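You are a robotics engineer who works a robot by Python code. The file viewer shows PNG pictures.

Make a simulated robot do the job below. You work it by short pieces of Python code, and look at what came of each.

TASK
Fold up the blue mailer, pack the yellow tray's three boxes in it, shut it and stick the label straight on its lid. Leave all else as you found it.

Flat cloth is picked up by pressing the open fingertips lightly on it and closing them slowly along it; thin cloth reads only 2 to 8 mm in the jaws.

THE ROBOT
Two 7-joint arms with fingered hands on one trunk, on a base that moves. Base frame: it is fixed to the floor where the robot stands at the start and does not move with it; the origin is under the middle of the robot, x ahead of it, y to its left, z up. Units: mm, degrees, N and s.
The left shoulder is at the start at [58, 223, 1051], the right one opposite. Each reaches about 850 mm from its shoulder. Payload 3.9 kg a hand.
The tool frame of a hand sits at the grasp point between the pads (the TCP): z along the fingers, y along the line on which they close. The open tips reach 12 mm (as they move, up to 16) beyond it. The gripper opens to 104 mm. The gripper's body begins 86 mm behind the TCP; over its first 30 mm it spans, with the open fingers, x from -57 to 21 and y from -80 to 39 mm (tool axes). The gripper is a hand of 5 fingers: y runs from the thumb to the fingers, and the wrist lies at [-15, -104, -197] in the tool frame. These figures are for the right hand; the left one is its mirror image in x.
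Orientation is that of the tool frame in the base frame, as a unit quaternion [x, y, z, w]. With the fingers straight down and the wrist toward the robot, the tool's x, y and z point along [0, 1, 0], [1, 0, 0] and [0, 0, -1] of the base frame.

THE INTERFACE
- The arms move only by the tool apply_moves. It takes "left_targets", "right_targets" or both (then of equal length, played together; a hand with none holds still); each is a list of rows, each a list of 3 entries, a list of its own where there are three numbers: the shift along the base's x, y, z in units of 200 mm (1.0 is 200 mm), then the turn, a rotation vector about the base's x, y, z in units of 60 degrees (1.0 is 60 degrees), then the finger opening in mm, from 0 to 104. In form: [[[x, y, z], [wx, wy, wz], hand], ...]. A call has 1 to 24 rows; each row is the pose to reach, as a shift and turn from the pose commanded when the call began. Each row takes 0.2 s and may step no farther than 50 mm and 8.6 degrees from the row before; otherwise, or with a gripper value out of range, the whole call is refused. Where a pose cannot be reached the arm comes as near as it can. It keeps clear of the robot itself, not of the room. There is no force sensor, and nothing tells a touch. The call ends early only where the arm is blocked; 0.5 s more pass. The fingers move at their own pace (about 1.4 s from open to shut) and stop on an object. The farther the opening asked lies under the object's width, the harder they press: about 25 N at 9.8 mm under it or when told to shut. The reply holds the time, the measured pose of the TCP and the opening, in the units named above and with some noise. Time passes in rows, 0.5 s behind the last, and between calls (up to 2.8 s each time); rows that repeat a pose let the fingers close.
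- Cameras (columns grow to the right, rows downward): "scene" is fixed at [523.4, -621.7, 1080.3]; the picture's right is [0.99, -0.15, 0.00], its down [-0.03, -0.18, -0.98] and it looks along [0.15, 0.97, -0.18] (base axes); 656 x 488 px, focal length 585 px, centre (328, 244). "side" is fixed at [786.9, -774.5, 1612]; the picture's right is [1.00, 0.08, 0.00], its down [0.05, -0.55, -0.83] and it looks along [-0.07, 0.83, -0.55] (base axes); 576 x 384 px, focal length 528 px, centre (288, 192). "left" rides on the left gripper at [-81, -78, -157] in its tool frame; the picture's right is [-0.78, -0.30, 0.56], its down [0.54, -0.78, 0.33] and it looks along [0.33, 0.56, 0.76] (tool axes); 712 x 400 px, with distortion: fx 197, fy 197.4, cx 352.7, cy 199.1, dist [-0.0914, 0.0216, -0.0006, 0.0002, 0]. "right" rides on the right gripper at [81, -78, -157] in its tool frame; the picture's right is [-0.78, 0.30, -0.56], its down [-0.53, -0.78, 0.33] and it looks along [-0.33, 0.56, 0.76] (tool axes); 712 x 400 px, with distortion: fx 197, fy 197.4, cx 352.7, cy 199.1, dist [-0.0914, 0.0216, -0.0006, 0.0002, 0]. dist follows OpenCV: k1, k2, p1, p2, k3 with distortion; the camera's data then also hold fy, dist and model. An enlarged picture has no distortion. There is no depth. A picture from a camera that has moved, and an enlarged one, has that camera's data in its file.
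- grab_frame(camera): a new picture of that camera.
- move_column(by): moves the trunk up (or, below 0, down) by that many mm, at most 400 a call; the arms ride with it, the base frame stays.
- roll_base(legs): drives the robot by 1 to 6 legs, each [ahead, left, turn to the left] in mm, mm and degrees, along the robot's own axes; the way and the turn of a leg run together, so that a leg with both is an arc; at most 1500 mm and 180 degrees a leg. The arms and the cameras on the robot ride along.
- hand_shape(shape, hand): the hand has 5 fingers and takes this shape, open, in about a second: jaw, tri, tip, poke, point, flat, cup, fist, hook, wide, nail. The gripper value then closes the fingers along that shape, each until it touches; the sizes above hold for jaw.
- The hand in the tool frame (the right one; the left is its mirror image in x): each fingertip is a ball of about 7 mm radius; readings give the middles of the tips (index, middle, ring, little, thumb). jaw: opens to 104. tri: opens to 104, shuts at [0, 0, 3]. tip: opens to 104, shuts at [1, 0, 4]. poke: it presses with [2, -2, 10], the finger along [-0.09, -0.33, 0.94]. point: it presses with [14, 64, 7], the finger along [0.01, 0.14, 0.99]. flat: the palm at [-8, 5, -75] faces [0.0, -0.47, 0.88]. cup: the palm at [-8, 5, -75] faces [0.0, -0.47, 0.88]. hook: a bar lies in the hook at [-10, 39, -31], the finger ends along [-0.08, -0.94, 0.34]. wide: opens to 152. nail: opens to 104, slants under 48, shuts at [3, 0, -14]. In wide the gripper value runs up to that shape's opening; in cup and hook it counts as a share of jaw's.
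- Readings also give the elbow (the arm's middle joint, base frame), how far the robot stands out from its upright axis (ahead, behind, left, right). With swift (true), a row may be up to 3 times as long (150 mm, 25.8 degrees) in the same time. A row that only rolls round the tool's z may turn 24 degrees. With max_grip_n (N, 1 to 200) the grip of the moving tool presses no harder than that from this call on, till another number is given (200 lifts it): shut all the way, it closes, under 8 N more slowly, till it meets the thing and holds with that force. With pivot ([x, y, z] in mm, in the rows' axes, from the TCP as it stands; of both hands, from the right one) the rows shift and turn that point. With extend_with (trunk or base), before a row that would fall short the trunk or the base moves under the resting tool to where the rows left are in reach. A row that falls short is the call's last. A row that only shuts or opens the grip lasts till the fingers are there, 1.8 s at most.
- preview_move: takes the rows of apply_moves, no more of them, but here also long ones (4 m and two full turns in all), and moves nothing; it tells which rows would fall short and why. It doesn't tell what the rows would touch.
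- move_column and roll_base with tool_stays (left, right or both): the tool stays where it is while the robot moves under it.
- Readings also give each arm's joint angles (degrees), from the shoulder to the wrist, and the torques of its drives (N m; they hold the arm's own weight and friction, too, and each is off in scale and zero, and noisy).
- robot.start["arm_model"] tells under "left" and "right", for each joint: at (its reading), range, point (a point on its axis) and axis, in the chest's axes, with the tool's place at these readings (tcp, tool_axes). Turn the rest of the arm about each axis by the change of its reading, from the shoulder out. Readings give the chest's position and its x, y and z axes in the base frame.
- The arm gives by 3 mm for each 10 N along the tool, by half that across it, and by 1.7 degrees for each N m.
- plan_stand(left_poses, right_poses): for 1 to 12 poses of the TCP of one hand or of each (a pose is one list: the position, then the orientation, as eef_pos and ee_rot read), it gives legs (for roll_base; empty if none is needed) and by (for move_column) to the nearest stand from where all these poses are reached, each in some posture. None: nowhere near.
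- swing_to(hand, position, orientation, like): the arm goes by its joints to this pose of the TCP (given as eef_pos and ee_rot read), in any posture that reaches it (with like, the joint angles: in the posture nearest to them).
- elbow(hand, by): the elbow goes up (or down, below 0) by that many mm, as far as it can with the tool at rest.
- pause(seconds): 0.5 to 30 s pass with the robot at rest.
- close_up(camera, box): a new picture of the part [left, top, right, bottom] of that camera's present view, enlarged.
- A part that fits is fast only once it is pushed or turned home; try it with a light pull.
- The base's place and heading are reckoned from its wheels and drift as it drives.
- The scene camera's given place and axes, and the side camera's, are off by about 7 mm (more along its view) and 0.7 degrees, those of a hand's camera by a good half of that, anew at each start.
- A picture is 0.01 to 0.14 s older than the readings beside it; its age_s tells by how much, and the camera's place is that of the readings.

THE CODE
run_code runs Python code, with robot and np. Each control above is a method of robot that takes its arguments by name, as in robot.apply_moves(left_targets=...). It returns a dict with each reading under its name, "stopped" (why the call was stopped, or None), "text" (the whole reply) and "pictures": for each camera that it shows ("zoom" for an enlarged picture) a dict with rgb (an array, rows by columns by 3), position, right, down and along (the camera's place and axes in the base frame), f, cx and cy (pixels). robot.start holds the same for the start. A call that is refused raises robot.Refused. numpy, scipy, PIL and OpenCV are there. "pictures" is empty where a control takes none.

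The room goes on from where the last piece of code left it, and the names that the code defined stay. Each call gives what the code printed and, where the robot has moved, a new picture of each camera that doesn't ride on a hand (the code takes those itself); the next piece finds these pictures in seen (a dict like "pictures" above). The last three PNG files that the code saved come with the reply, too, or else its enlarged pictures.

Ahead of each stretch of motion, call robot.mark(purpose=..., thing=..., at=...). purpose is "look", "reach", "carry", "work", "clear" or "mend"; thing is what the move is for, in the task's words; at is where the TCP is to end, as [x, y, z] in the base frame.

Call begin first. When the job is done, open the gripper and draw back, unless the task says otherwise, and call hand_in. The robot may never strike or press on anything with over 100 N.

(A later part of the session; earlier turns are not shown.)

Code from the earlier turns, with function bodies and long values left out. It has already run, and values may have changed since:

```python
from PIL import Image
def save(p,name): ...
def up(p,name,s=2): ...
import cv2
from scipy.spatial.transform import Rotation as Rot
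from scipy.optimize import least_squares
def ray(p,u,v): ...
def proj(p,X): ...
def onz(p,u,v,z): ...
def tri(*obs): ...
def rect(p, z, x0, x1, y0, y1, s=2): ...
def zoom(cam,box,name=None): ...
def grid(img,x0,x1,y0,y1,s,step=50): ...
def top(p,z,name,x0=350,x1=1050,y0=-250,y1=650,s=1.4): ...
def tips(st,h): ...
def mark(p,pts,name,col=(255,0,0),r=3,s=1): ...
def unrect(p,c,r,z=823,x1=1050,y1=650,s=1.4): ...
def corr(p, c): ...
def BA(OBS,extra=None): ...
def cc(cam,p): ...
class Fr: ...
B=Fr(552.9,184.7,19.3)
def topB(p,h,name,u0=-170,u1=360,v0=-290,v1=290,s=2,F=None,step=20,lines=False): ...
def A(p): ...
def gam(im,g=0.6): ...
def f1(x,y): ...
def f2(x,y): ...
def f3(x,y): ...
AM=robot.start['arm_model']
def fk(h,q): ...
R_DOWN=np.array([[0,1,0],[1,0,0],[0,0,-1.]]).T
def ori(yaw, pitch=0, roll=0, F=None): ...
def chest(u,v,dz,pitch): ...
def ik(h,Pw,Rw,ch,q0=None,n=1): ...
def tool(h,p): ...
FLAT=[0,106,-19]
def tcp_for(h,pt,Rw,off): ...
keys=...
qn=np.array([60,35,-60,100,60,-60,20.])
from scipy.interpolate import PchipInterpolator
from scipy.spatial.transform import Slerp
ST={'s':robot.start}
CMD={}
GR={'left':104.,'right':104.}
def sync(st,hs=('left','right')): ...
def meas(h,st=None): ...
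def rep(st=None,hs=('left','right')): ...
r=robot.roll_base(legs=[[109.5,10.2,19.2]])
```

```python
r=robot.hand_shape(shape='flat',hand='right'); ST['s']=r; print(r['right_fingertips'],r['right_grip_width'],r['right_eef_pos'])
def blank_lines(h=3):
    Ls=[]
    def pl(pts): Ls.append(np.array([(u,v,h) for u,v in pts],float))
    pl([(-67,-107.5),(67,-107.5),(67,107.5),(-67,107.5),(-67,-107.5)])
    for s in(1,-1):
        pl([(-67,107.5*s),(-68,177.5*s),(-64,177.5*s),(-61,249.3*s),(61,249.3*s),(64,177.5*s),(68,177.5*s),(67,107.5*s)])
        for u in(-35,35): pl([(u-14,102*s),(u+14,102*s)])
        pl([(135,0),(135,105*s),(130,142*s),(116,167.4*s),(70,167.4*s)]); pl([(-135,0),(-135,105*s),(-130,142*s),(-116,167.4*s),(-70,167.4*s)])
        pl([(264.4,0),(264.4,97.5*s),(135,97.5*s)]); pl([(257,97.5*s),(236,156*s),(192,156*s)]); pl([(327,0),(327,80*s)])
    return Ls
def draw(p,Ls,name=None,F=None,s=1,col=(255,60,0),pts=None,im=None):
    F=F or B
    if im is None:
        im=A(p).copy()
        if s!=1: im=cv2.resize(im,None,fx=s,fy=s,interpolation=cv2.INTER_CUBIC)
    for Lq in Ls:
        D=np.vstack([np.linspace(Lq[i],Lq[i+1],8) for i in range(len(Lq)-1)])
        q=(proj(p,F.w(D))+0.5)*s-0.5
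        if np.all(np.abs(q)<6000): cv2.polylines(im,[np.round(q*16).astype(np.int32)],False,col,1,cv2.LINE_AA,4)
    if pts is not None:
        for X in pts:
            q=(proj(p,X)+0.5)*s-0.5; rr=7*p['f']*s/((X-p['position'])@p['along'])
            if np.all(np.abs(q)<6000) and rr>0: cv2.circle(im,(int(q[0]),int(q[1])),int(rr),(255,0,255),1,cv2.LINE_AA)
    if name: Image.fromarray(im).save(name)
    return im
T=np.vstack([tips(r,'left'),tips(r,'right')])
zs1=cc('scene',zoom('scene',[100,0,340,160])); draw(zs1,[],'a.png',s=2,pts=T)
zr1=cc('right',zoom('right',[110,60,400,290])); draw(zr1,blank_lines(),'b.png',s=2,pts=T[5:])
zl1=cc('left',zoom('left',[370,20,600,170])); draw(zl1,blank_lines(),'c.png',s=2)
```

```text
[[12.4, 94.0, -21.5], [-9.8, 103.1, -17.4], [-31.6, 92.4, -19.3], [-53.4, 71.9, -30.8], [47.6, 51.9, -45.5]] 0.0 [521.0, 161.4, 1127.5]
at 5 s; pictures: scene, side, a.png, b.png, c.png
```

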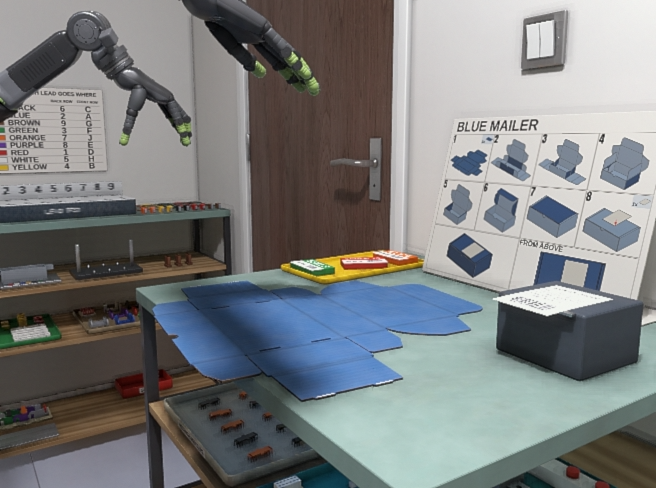

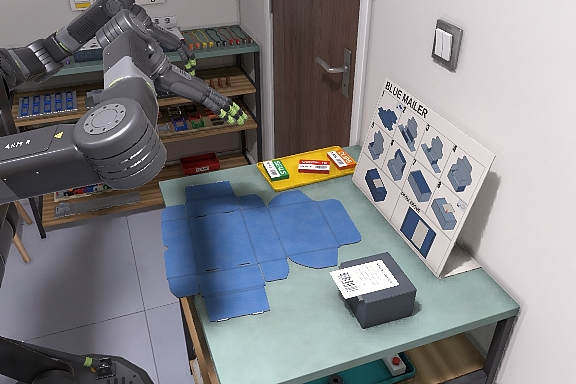

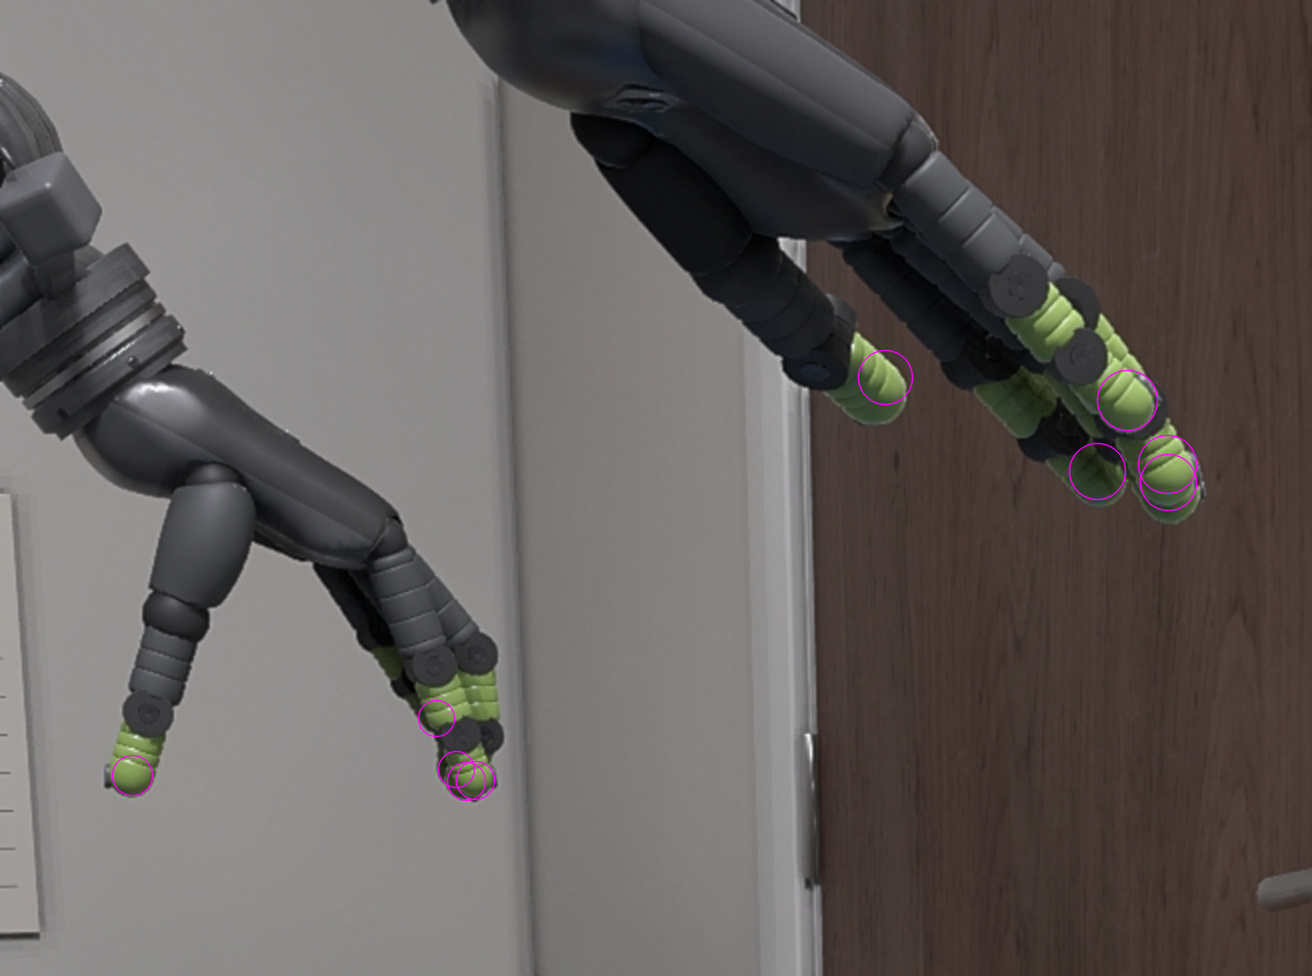

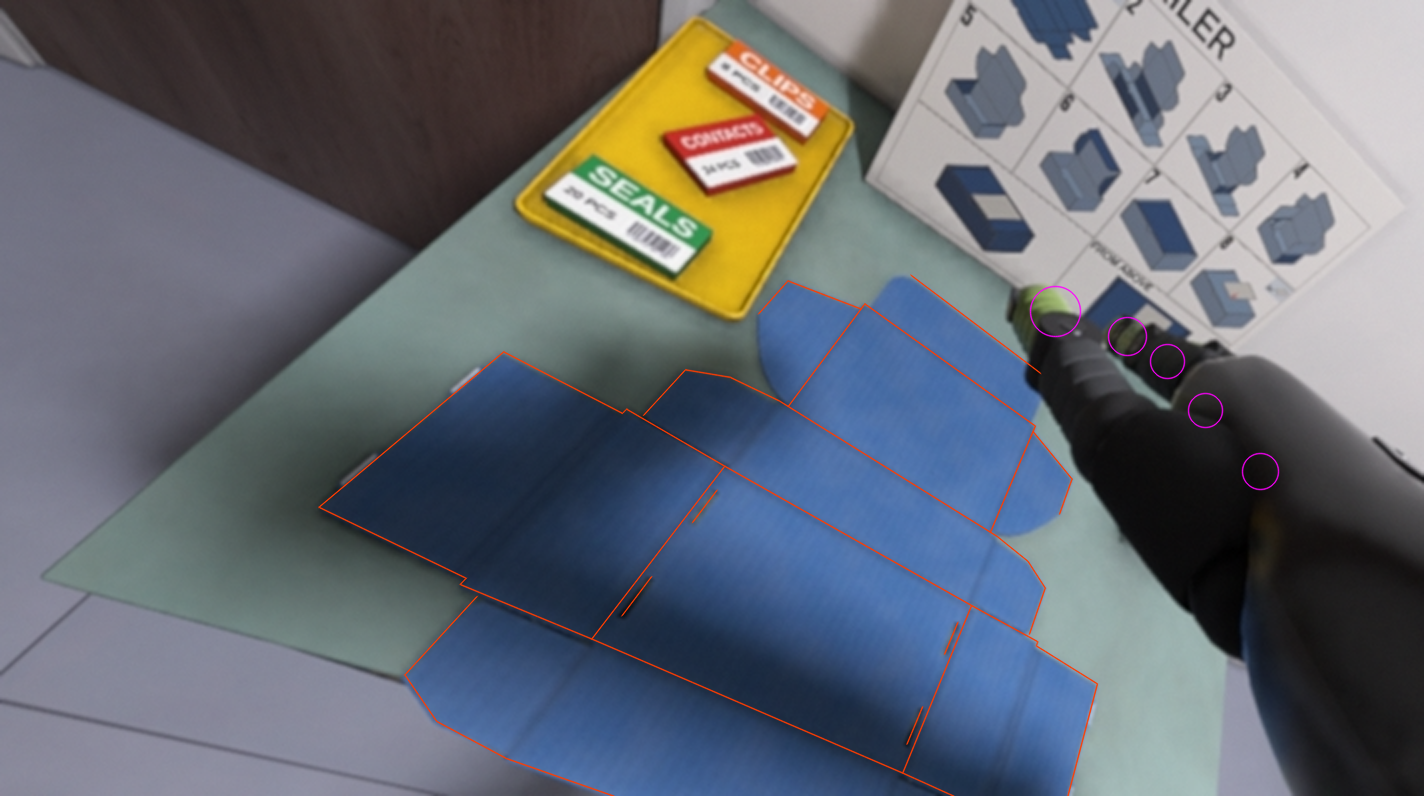

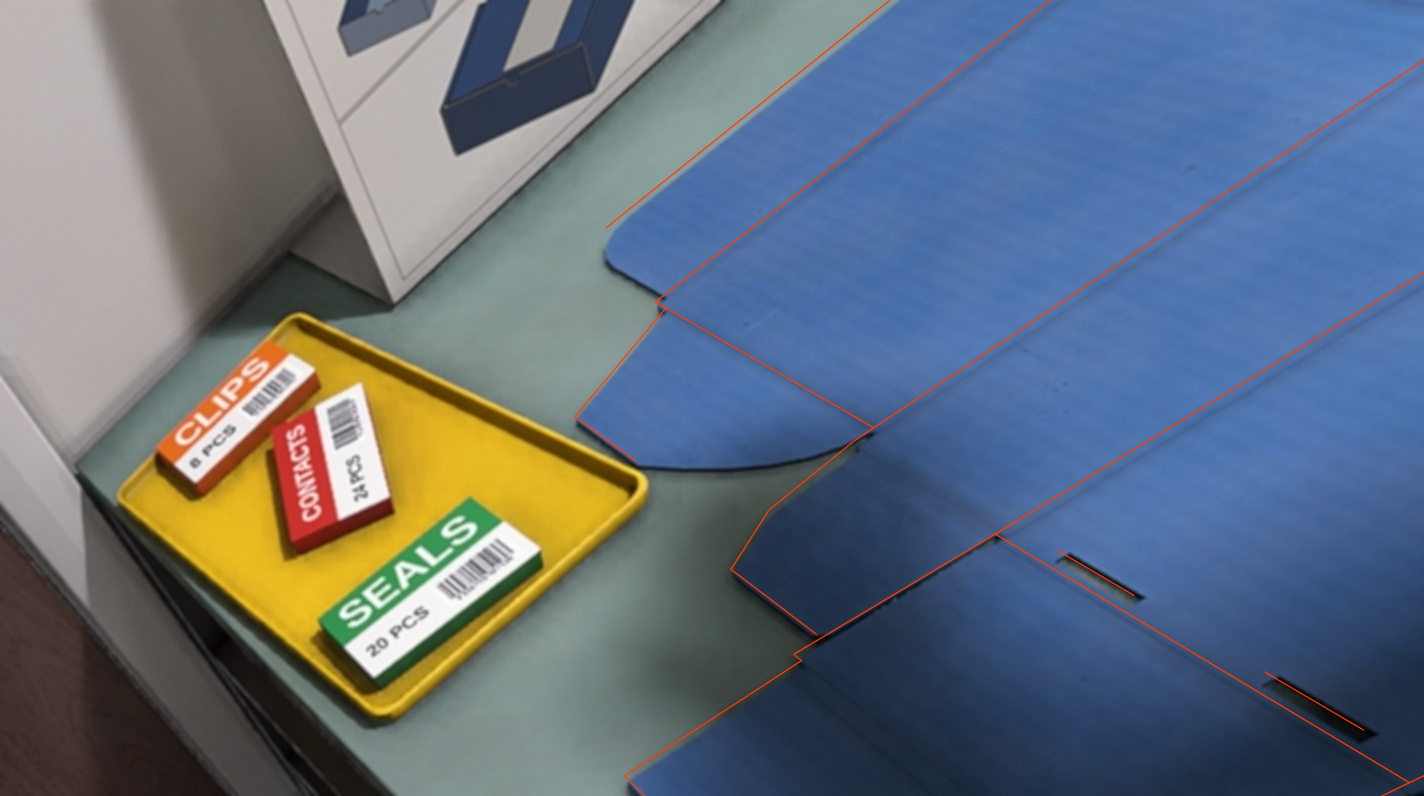

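```python
def rangle(Ra,Rb): return np.degrees(np.linalg.norm(Rot.from_matrix(Rb@Ra.T).as_rotvec()))
def path(h,wps,step=42,ang=7.5,start=None,n=None):
    # wps: (P world, R world, grip or None, [step]) ; smooth curve through them, sampled into rows
    p0,R0_=start[:2] if start else CMD[h]; g0=start[2] if start else GR[h]
    Ps=[p0];Rs=[R0_];Gs=[g0];t=[0.]
    for w in wps:
        st_=w[3] if len(w)>3 else step
        g=Gs[-1] if w[2] is None else w[2]
        c=max(np.linalg.norm(w[0]-Ps[-1])/st_,rangle(Rs[-1],w[1])/ang,abs(g-Gs[-1])/22,1e-3)
        Ps.append(np.array(w[0],float));Rs.append(w[1]);Gs.append(g);t.append(t[-1]+c)
    t=np.array(t); fp=PchipInterpolator(t,B.l(np.array(Ps))); fr=Slerp(t,Rot.from_matrix(np.array(Rs)))
    N=n or max(1,int(np.ceil(t[-1]-1e-6)))
    while True:
        ts=np.linspace(0,t[-1],N+1); P_=B.w(fp(ts)); R_=fr(np.clip(ts,0,t[-1])).as_matrix()
        if np.linalg.norm(np.diff(P_,axis=0),axis=1).max()<49 and max(rangle(R_[i],R_[i+1]) for i in range(N))<8.4: break
        N+=1
    G_=np.interp(ts,t,Gs)
    return [(P_[i],R_[i],float(G_[i])) for i in range(1,N+1)]
def rows(h,poses):
    p0,R0_=CMD[h]
    return [[((p-p0)/200).tolist(),(Rot.from_matrix(Rm@R0_.T).as_rotvec()/np.radians(60)).tolist(),round(float(g),1)] for p,Rm,g in poses]
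def pad(left,right):
    n=max(len(left or []),len(right or []))
    f=lambda a: None if not a else list(a)+[a[-1]]*(n-len(a))
    return f(left),f(right),n
def run(left=None,right=None,**kw):
    left,right,n=pad(left,right); k=int(np.ceil(n/24)); m=int(np.ceil(n/k))
    for i in range(0,n,m):
        a={}
        if left: a['left_targets']=rows('left',left[i:i+m])
        if right: a['right_targets']=rows('right',right[i:i+m])
        r=robot.apply_moves(**a,**kw); ST['s']=r
        for h,ps in(('left',left),('right',right)):
            if ps: e=ps[i:i+m][-1]; CMD[h]=(e[0],e[1]); GR[h]=e[2]
        if r['stopped']: print(r['text']); break
    print('rows',n); rep(hs=[h for h,x in(('left',left),('right',right)) if x]); return r
def prev(left=None,right=None):
    left,right,n=pad(left,right); idx=np.unique(np.linspace(0,n-1,min(n,24)).round().astype(int)); a={}
    if left: a['left_targets']=rows('left',[left[i] for i in idx])
    if right: a['right_targets']=rows('right',[right[i] for i in idx])
    print('rows',n,robot.preview_move(**a)['text'])
def W(h,pt,o,g=None,off=(0,0,0),step=None,F=None):
    F=F or B
    Rw=o if isinstance(o,np.ndarray) else ori(*o,F=F)
    w=(F.w(pt)-Rw@tool(h,off),Rw,g)
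    return w+(step,) if step else w
def chnow():
    s=ST['s']; return np.array(s['chest position']),np.array(s['chest axes']).T
def quat(Rm): return Rot.from_matrix(Rm).as_quat().tolist()
sync(ST['s'])
RING=(-31.6,93,-17.5)
pre=W('right',(-165,-85,-10),(45,33),104,RING)
q,e,el=ik('right',pre[0],pre[1],chnow(),np.array([0,50,-50,115,-10,-20,40.])); print(q,e,el)
q0=np.array(ST['s']['right_joint angles']); p,Rc=chnow()
for t in np.linspace(0,1,9):
    a,b,pts=fk('right',q0+(q-q0)*t); print(B.l(p+Rc@a),B.l(p+Rc@pts[3]),B.l(p+Rc@pts[5]))
for pt,o in [((-118,-55,-12),(45,33)),((-100,-55,35),(45,30)),((-38,-55,50),(45,22))]:
    w=W('right',pt,o,104,RING); print(ik('right',w[0],w[1],chnow(),q))
lp=path('left',[W('left',(0,150,120),(-12,0),30),W('left',(35,35,50),(-15,0),20),W('left',(35,35,22),(-15,0),20,step=20)])
prev(left=lp)
```

```text
[-28.1  46.7 -31.6 119.8  56.3   1.2 -38.7] 0.012045171053476201 [-559.4 -453.   159.1]
[-38.6 -12.3 307.7] [-156.2 -324.1  450.9] [-143.1  -26.1  505. ]
[-136.4   36.1  235.5] [-151.8 -341.8  362.6] [-115.1  -51.2  440.4]
[-216.9   68.9  245.8] [-173.2 -359.2  278.8] [-101.4  -78.6  368.1]
[-232.9   75.6  293.4] [-217.4 -376.1  206.8] [-105.  -107.9  292. ]
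[-185.    54.3  315.2] [-279.  -392.6  152.8] [-127.2 -138.3  217.3]
[-116.7   12.1  269.9] [-351.4 -408.6  120.7] [-167.6 -169.4  149.4]
[-84.8 -38.  160.5] [-427.1 -424.   112.1] [-223.4 -200.3   93.8]
[-125.2  -82.2   27.7] [-498.6 -438.8  126. ] [-290.4 -230.6   54.3]
[-235.8 -111.1  -75.3] [-559.4 -453.   159.1] [-363.1 -259.5   33.2]
(array([-15. ,  43.1, -39.2, 116.4,  -6. ,  -5.5,  26.5]), np.float64(0.007056410377169885), array([-514.9, -436.9,  127.6]))
(array([  2.5,  54.8, -55.3, 126.3, -21.8, -19.7,  55.8]), np.float64(0.009719468568818024), array([-444.7, -480.9,  167.4]))
(array([  9.2,  48.3, -44.2, 125.8,  24.8, -34.6,  16. ]), np.float64(0.011944949429866058), array([-414.8, -458.1,  144.9]))
rows 13 every row is in reach
left fingertips at the last pose, as now bent (base frame): [[632.0, 226.0, 840.0], [632.0, 243.0, 839.0], [631.0, 260.0, 843.0], [627.0, 275.0, 862.0], [515.0, 223.0, 841.0]]
at 5 s; pictures: scene, side
```

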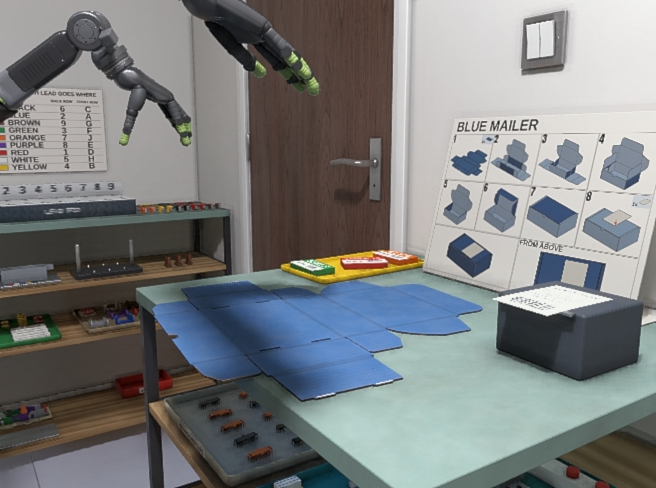

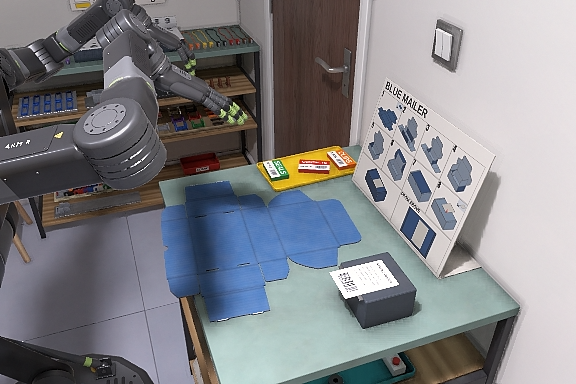

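```python
pre=W('right',(-160,-90,70),(45,20),104,RING)
q,e,el=ik('right',pre[0],pre[1],chnow(),np.array([10,50,-50,125,10,-40,30.])); print(q,e,el)
for t in np.linspace(0,1,11):
    a,b,pts=fk('right',q0+(q-q0)*t); print(B.l(p+Rc@a),B.l(p+Rc@(a+b@np.array(FLAT))),B.l(p+Rc@pts[5]))
qpre=q
for pt,o in [((-160,-80,-20),(45,20)),((-118,-55,-20),(45,20)),((-100,-55,35),(45,20)),((-38,-55,50),(45,20))]:
    w=W('right',pt,o,104,RING); print(ik('right',w[0],w[1],chnow(),q))
```

```text
[ 11.3  72.8 -68.7 144.  -18.7 -32.2  61.7] 4.187541434404981 [-433.  -530.1  257.4]
[-38.6 -12.3 307.7] [ 67.4 -12.9 326.8] [-143.1  -26.1  505. ]
[-80.9  20.1 251.3] [ 24.2   4.9 233.8] [-127.5  -55.7  456.5]
[-126.6   46.8  225. ] [-40.4  22.9 165. ] [-121.9  -84.4  406.1]
[-160.4   63.3  221.4] [-114.4   41.2  126.6] [-126.4 -111.9  356.1]
[-175.    67.   226.4] [-182.8   58.3  119.4] [-140.4 -138.   308.9]
[-172.1   57.2  225.6] [-231.1   71.6  136.7] [-163.  -162.5  266.4]
[-160.9   35.2  209. ] [-249.6   76.9  164.3] [-192.7 -185.2  230.3]
[-153.5    3.2  173.9] [-237.8   69.5  183.5] [-227.7 -205.9  201.9]
[-160.5  -35.8  124.5] [-207.2   45.4  177.7] [-266.  -224.4  181.8]
[-188.2  -79.3   69.3] [-177.8    2.2  138.9] [-305.5 -240.7  170.3]
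[-238.1 -125.7   18.5] [-172.5  -60.    73. ] [-344.4 -254.6  167.2]
(array([ -0.9,  61.1, -62.5, 128.7, -28.2, -25.3,  61.1]), np.float64(0.011631904643105455), array([-457.8, -500.7,  195.3]))
(array([  3.6,  53.6, -59.2, 125.2,  -9.4, -27.1,  43.7]), np.float64(0.008408742547211807), array([-441.6, -476. ,  161.5]))
(array([  7.8,  55.7, -55.4, 132.9,   4.2, -34.2,  36.1]), np.float64(0.016133770962044287), array([-426.5, -484.1,  173.6]))
(array([ 15. ,  50.9, -50.1, 126.7,  22.9, -36.3,  22.3]), np.float64(0.011077639109890241), array([-396.1, -467.6,  159.9]))
at 5 s; pictures: none, as the robot has not moved
```

```python
pre=W('right',(-165,-90,10),(45,20),104,RING)
q,e,el=ik('right',pre[0],pre[1],chnow(),np.array([10,50,-50,125,10,-40,30.])); print(q,e,el)
lo=[]
for t in np.linspace(0,1,11):
    a,b,pts=fk('right',q0+(q-q0)*t); print(B.l(p+Rc@a),B.l(p+Rc@(a+b@np.array(FLAT))))
robot.mark(purpose='reach',thing="blue mailer's front wall",at=pre[0].tolist())
try:
    r=robot.swing_to(hand='right',position=pre[0].tolist(),orientation=quat(pre[1]),like=q.tolist()); ST['s']=r
    CMD['right']=(pre[0],pre[1]); rep(); print(r['text'])
except robot.Refused as ex: print('refused',ex)
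```

```text
[ -0.3  66.3 -62.6 134.6 -27.  -27.1  62.4] 0.018941261684468212 [-455.1 -515.5  221.5]
[-38.6 -12.3 307.7] [ 67.4 -12.9 326.8]
[-77.   22.8 248.3] [ 27.9   6.5 230.2]
[-118.    51.7  217.9] [-32.9  26.2 157. ]
[-147.3   69.7  208.4] [-103.2   46.   113.1]
[-158.6   74.1  205.8] [-168.6   64.4   99. ]
[-154.9   64.3  196.2] [-215.4   78.6  108.3]
[-145.7   41.5  170.9] [-234.4   84.1  127.2]
[-142.7    8.4  128.4] [-225.9   76.   138.2]
[-155.5  -32.1   73.4] [-200.6   50.4  125.8]
[-189.4  -77.3   14.7] [-178.     5.1   83.1]
[-244.9 -125.2  -38.3] [-179.1  -59.4   15.8]
left tcp [-56.7 428.3 256.8] err [-2.2 -2.8  1.6] rot [-0.1 -0.1  0. ] grip 103.3 q [24, 72, 7, 114, 71, -90, 20] elb [-397.  535.  287.]
right tcp [-244.7 -125.4  -37.7] err [ 0.2 -0.2  0.6] rot [-0.2 -0.  -0.1] grip 0.0 q [-2, 66, -60, 135, -25, -27, 60] elb [-459. -515.  221.]
time_s: 9.9
left_eef_pos: [357.8, 570.2, 1076.8]
left_ee_rot: [0.582, 0.814, -0.001, 0.001]
left_grip_width: 103.3
left_shape: jaw
left_fingertips: [[-5.7, 58.3, 3.6], [10.7, 59.1, 4.0], [27.8, 59.5, -0.1], [42.6, 56.4, -18.8], [-0.5, -59.4, 1.7]]
left_joint angles: [23.7, 72.1, 7.3, 113.9, 71.0, -89.6, 20.5]
left_joint torques: [8.63, 12.6, 5.59, 1.33, -0.1, 0.78, 0.13]
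left_elbow: [1.1, 558.3, 1106.7]
right_eef_pos: [363.4, -14.5, 782.3]
right_ee_rot: [0.22, 0.96, 0.168, 0.04]
right_grip_width: 0.0
right_shape: flat
right_fingertips: [[10.5, 92.6, -20.7], [-11.2, 105.4, -19.1], [-32.9, 97.2, -23.6], [-54.5, 76.4, -35.9], [41.2, 55.8, -47.3]]
right_joint angles: [-2.1, 65.9, -60.4, 134.9, -25.2, -27.2, 60.0]
right_joint torques: [4.57, 7.44, 3.15, 5.38, -0.34, 0.52, -0.02]
right_elbow: [289.6, -453.3, 1040.8]
trunk travel left (down, up): [-304.0, 87.0]
robot x, y, heading: [106.8, 26.5, 18.9]
stands out: [490.0, 366.0, 609.0, 585.0]
chest position: [85.5, 21.3, 1190.7]
chest axes: [[0.9456, 0.324, -0.0279], [-0.3242, 0.946, -0.0007], [0.0261, 0.0097, 0.9996]]
at 10 s; pictures: scene, side
```

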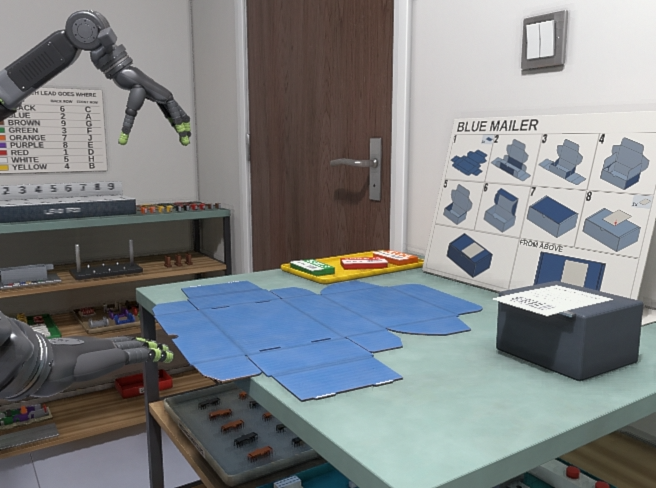

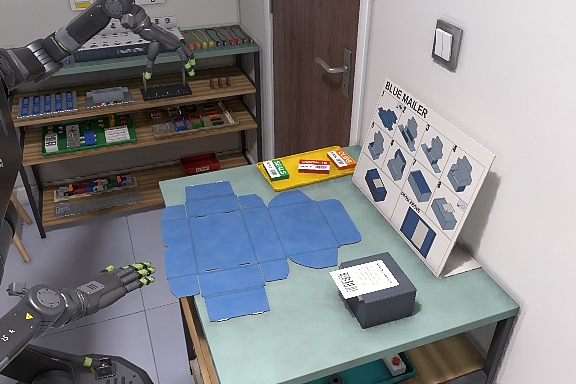

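```python
def tipsB(h,st=None): return B.l(tips(st or ST['s'],h))
RING=(-32.9,97.2,-23.6)
print((np.array(ST['s']['right_fingertips'])-RING)@ori(45,20).T@B.R)
sync(ST['s'],['left'])
robot.mark(purpose='reach',thing="blue mailer's floor and front wall",at=B.w([35,30,20]).tolist())
lp=path('left',[W('left',(10,130,130),(-8,0),45),W('left',(35,32,50),(-10,0),20),W('left',(35,30,21),(-10,0),20,step=15)])
rp=path('right',[W('right',(-156,-76,-17),(45,20),104,RING),W('right',(-120,-58,-20),(45,20),104,RING)],n=len(lp))
r=run(lp,rp); print(tipsB('left'),tipsB('right'),r['left_joint torques'],r['left_fingertips'])
tq0=np.array(r['left_joint torques'])
z=cc('scene',zoom('scene',[120,200,420,420])); draw(z,blank_lines(),'a.png',s=2,pts=np.vstack([tips(r,'left'),tips(r,'right')]))
```

```text
[[-33.   28.3  -4.3]
 [ -8.8  21.9  -1.4]
 [  0.    0.    0. ]
 [ -1.5 -32.1   4.4]
 [-85.6  19.2   8.1]]
rows 13
left tcp [35.4 28.6 19.1] err [ 0.4 -1.4 -1.9] rot [ 0.3 -0.2 -0.1] grip 18.0 q [43, 17, -54, 97, 17, -82, 46] elb [-236.  302.  141.]
right tcp [-201.6  -94.   -75.2] err [ 0.6 -0.3  0.2] rot [-0.  -0.  -0.1] grip 0.0 q [8, 55, -66, 125, -17, -28, 53] elb [-426. -484.  168.]
[[52.8 18.8 14.7]
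 [53.8 36.6 15.4]
 [57.7 51.9 19.4]
 [62.5 67.2 31.6]
 [18.3 32.  16.4]] [[-151.4  -26.6  -16.7]
 [-128.1  -36.6  -21.2]
 [-119.4  -58.5  -19.8]
 [-120.6  -91.5  -15.6]
 [-205.   -39.1  -11.7]] [14.64, 0.77, 4.53, 5.31, -0.3, 0.49, 0.14] [[-6.6, 18.8, 4.4], [11.1, 16.7, 3.8], [26.8, 17.9, -0.1], [42.8, 19.9, -12.2], [0.3, -17.5, 2.6]]
at 14 s; pictures: scene, side, a.png
```

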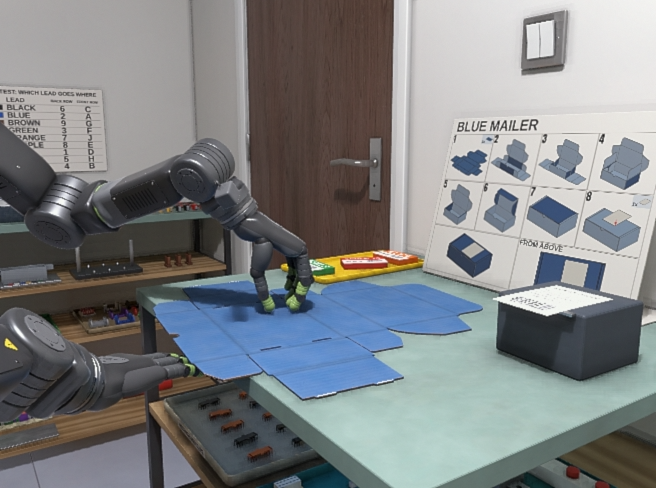

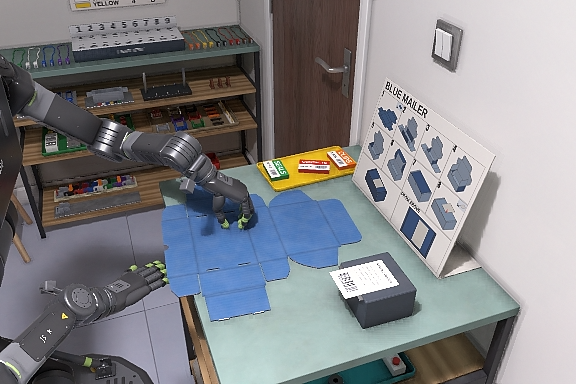

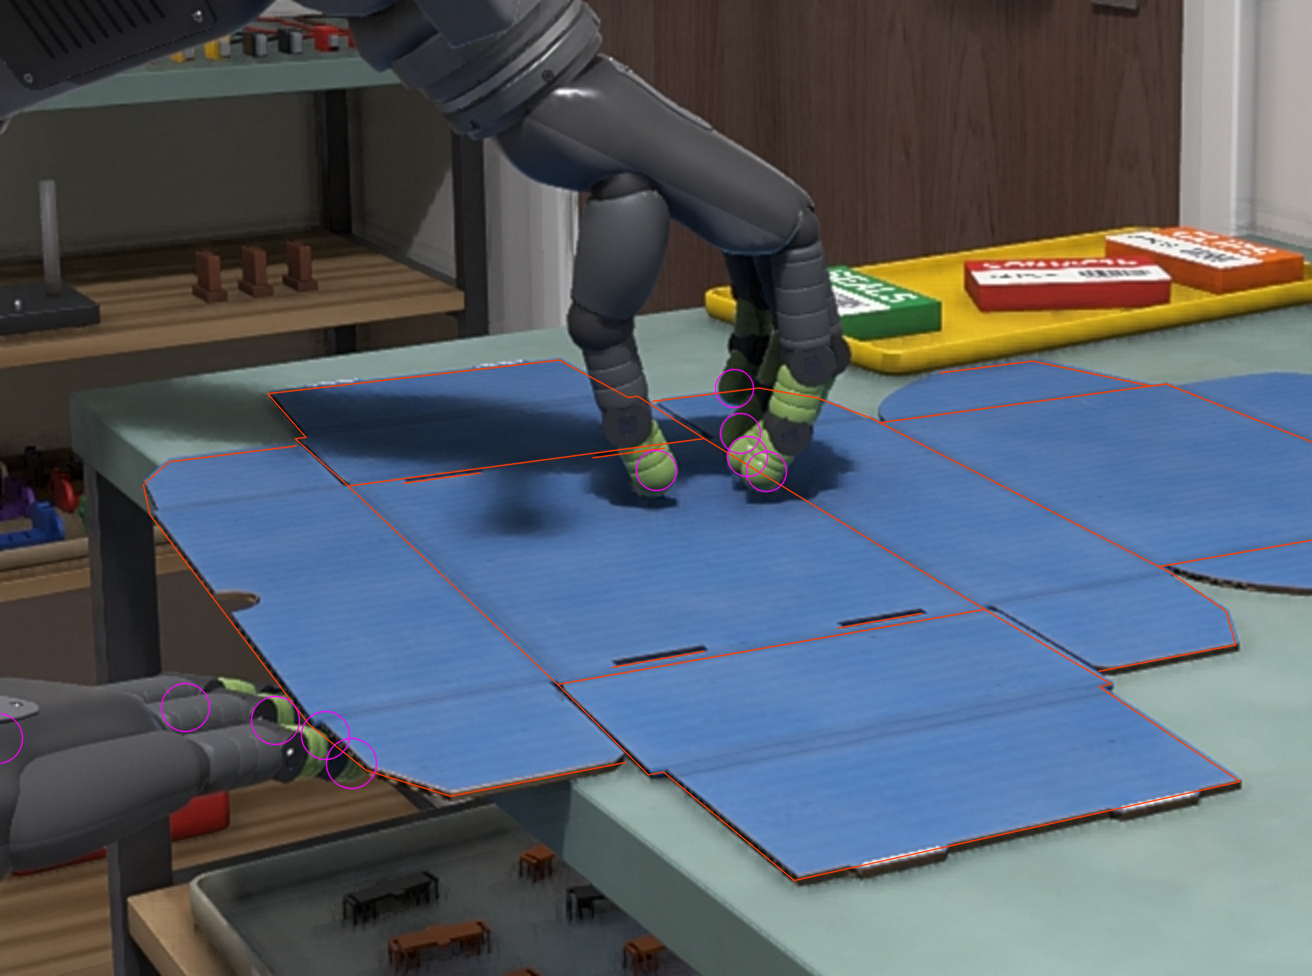

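```python
sync(ST['s'],['left'])
robot.mark(purpose='work',thing="blue mailer's front wall",at=B.w([-120,-88,0]).tolist())
def arcF(th,r=48,d=10):
    t=np.radians(th); return (-67-r*np.cos(t)-d*np.sin(t),1.5+r*np.sin(t)-d*np.cos(t))
lp=path('left',[W('left',(35,29,10.5),(-10,0),20,step=4)])
w=[W('right',(arcF(th)[0],-53,arcF(th)[1]),(45,20),104,RING,step=11) for th in (10,30,50,70,90,105,118)]
rp=[(CMD['right'][0],CMD['right'][1],104.)]*2+path('right',w)
r=run(lp,rp); print(tipsB('left'),tipsB('right'),np.array(r['left_joint torques'])-tq0)
z=cc('scene',zoom('scene',[120,200,420,420])); draw(z,blank_lines(),'a.png',s=2,pts=np.vstack([tips(r,'left'),tips(r,'right')]))
robot.mark(purpose='clear',thing="blue mailer's front wall",at=B.w([-200,-130,10]).tolist())
r=run(None,path('right',[W('right',(-80,-56,50),(45,20),104,RING,step=18),W('right',(-115,-90,62),(48,20),104,RING,step=25)]))
z=cc('scene',zoom('scene',[120,200,420,420])); draw(z,blank_lines(),'b.png',s=2)
```

```text
rows 13
left tcp [37.3 31.7 16.3] err [2.3 2.7 5.8] rot [-0.1  0.1  0. ] grip 21.4 q [43, 18, -54, 97, 18, -81, 45] elb [-237.  305.  138.]
right tcp [-136.1  -89.2   -7.3] err [-0.7 -0.6 -0.5] rot [-0.2  0.1 -0. ] grip 0.0 q [28, 57, -70, 128, 6, -34, 45] elb [-367. -484.  197.]
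[[53.1 22.4 12.4]
 [55.  40.1 12.7]
 [59.5 55.  16.3]
 [64.3 70.4 28.4]
 [15.1 37.3 12.7]] [[ -86.   -21.5   50.9]
 [ -62.7  -31.5   46.3]
 [ -54.3  -52.9   47.4]
 [ -55.9  -85.8   55.6]
 [-139.5  -34.2   56. ]] [-3.7 -0.  -2.8 -2.   0.8 -0.8 -0.2]
rows 4
right tcp [-195.3 -130.8    6.4] err [-0.1 -0.9 -0.2] rot [ 0.2 -0.3 -0.3] grip 0.0 q [17, 70, -66, 137, -2, -26, 50] elb [-418. -525.  250.]
at 18 s; pictures: scene, side, a.png, b.png
```

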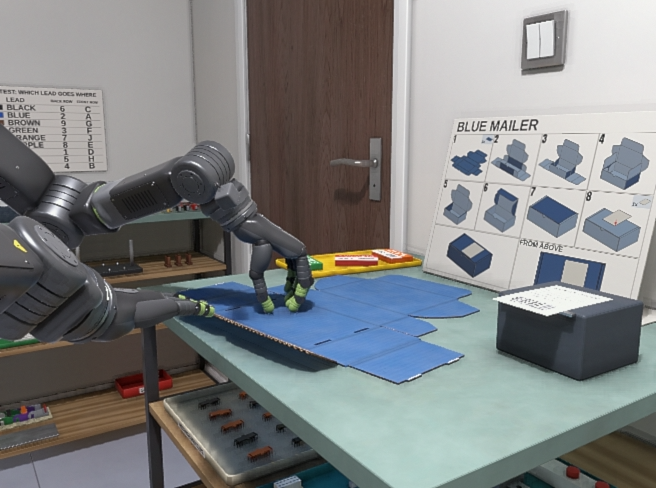

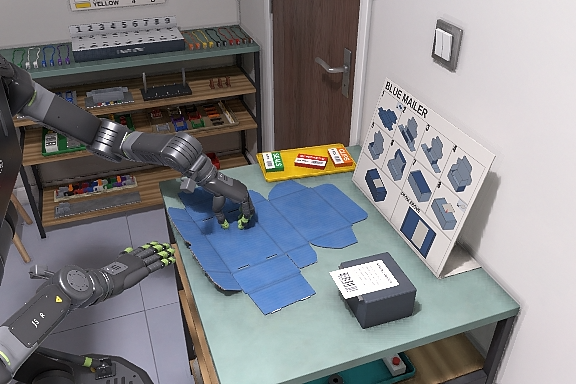

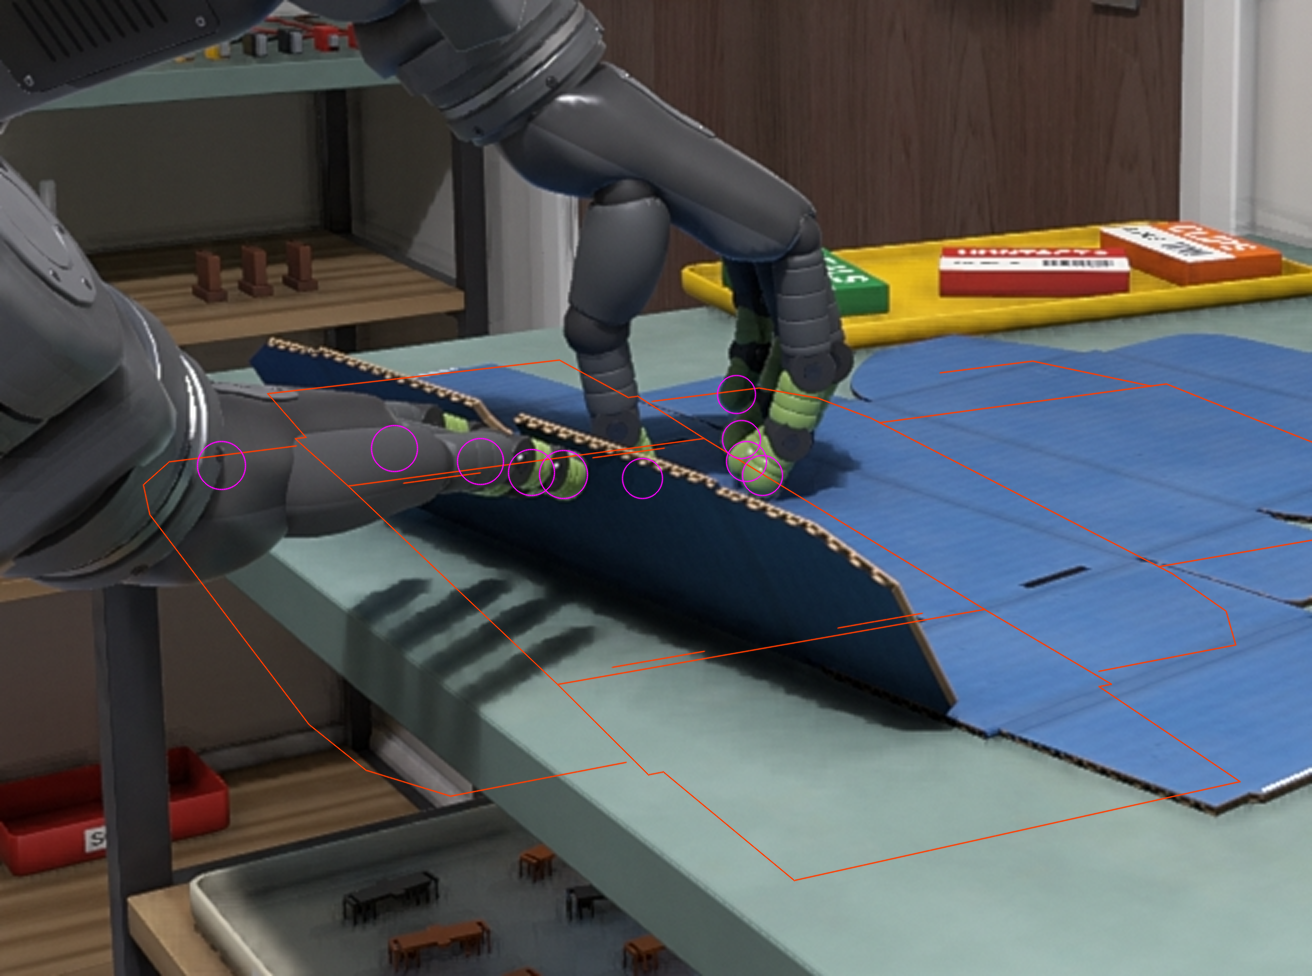

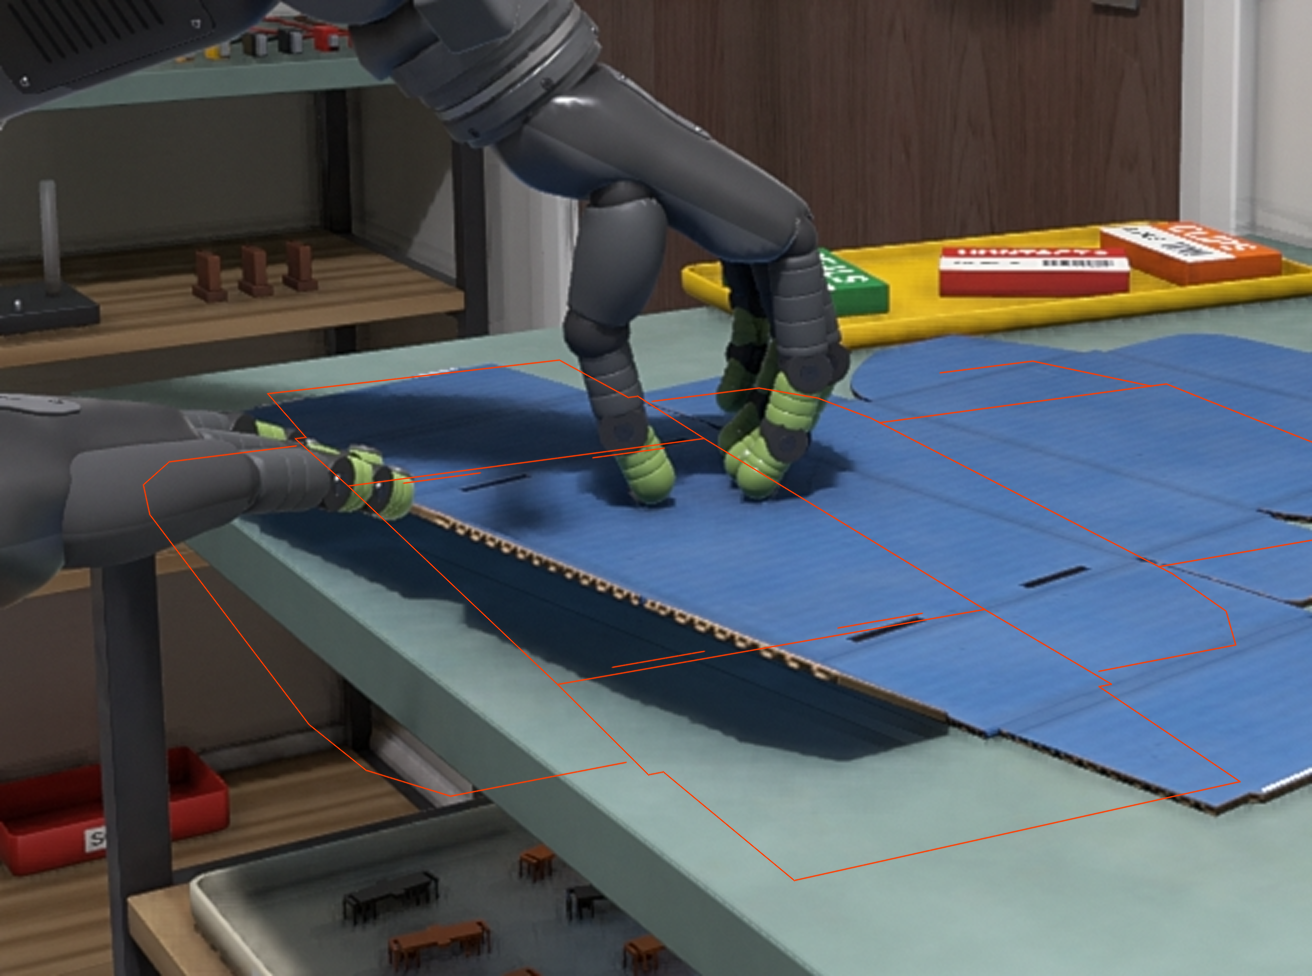

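```python
print(ST['s']['text'])
zd3=cc('side',zoom('side',[150,130,400,335])); topB(zd3,3,'a.png',u0=-170,u1=480,v0=-330,v1=420,s=1.6,step=50)
zs3=cc('scene',zoom('scene',[150,230,500,420],'b.png'))
zl3=cc('left',robot.grab_frame(camera='left')['pictures']['left']); up(zl3,'c.png')
```

```text
time_s: 18.4
left_eef_pos: [576.1, 227.8, 836.1]
left_ee_rot: [0.648, 0.762, -0.001, 0.002]
left_grip_width: 21.4
left_shape: jaw
left_fingertips: [[-6.4, 17.2, 3.9], [11.4, 16.0, 3.6], [26.8, 17.9, -0.1], [42.8, 19.9, -12.2], [-1.6, -17.6, 3.4]]
left_joint angles: [42.9, 17.8, -53.9, 96.9, 17.8, -80.5, 45.5]
left_joint torques: [11.19, 1.2, 2.18, 3.67, 0.19, 0.1, 0.09]
left_elbow: [231.6, 392.9, 959.4]
right_eef_pos: [411.8, -3.3, 826.4]
right_ee_rot: [0.196, 0.965, 0.173, 0.036]
right_grip_width: 0.0
right_shape: flat
right_fingertips: [[12.3, 98.1, -26.6], [-11.2, 105.4, -19.1], [-32.8, 98.8, -25.5], [-55.0, 75.6, -35.9], [41.2, 55.8, -47.3]]
right_joint angles: [16.9, 70.1, -65.8, 136.9, -2.5, -25.7, 49.9]
right_joint torques: [6.11, 6.52, 4.26, 4.32, -0.24, 0.62, -0.07]
right_elbow: [331.8, -449.3, 1069.6]
right joints allow a turn about the tool's z of: [120.0, -30.0]
trunk travel left (down, up): [-304.0, 87.0]
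robot x, y, heading: [106.8, 26.5, 18.9]
stands out: [567.0, 365.0, 380.0, 595.0]
chest position: [86.1, 19.8, 1189.7]
chest axes: [[0.9456, 0.3241, -0.0285], [-0.3242, 0.946, 0.0009], [0.0273, 0.0084, 0.9996]]
at 18 s; pictures: a.png, b.png, c.png
```

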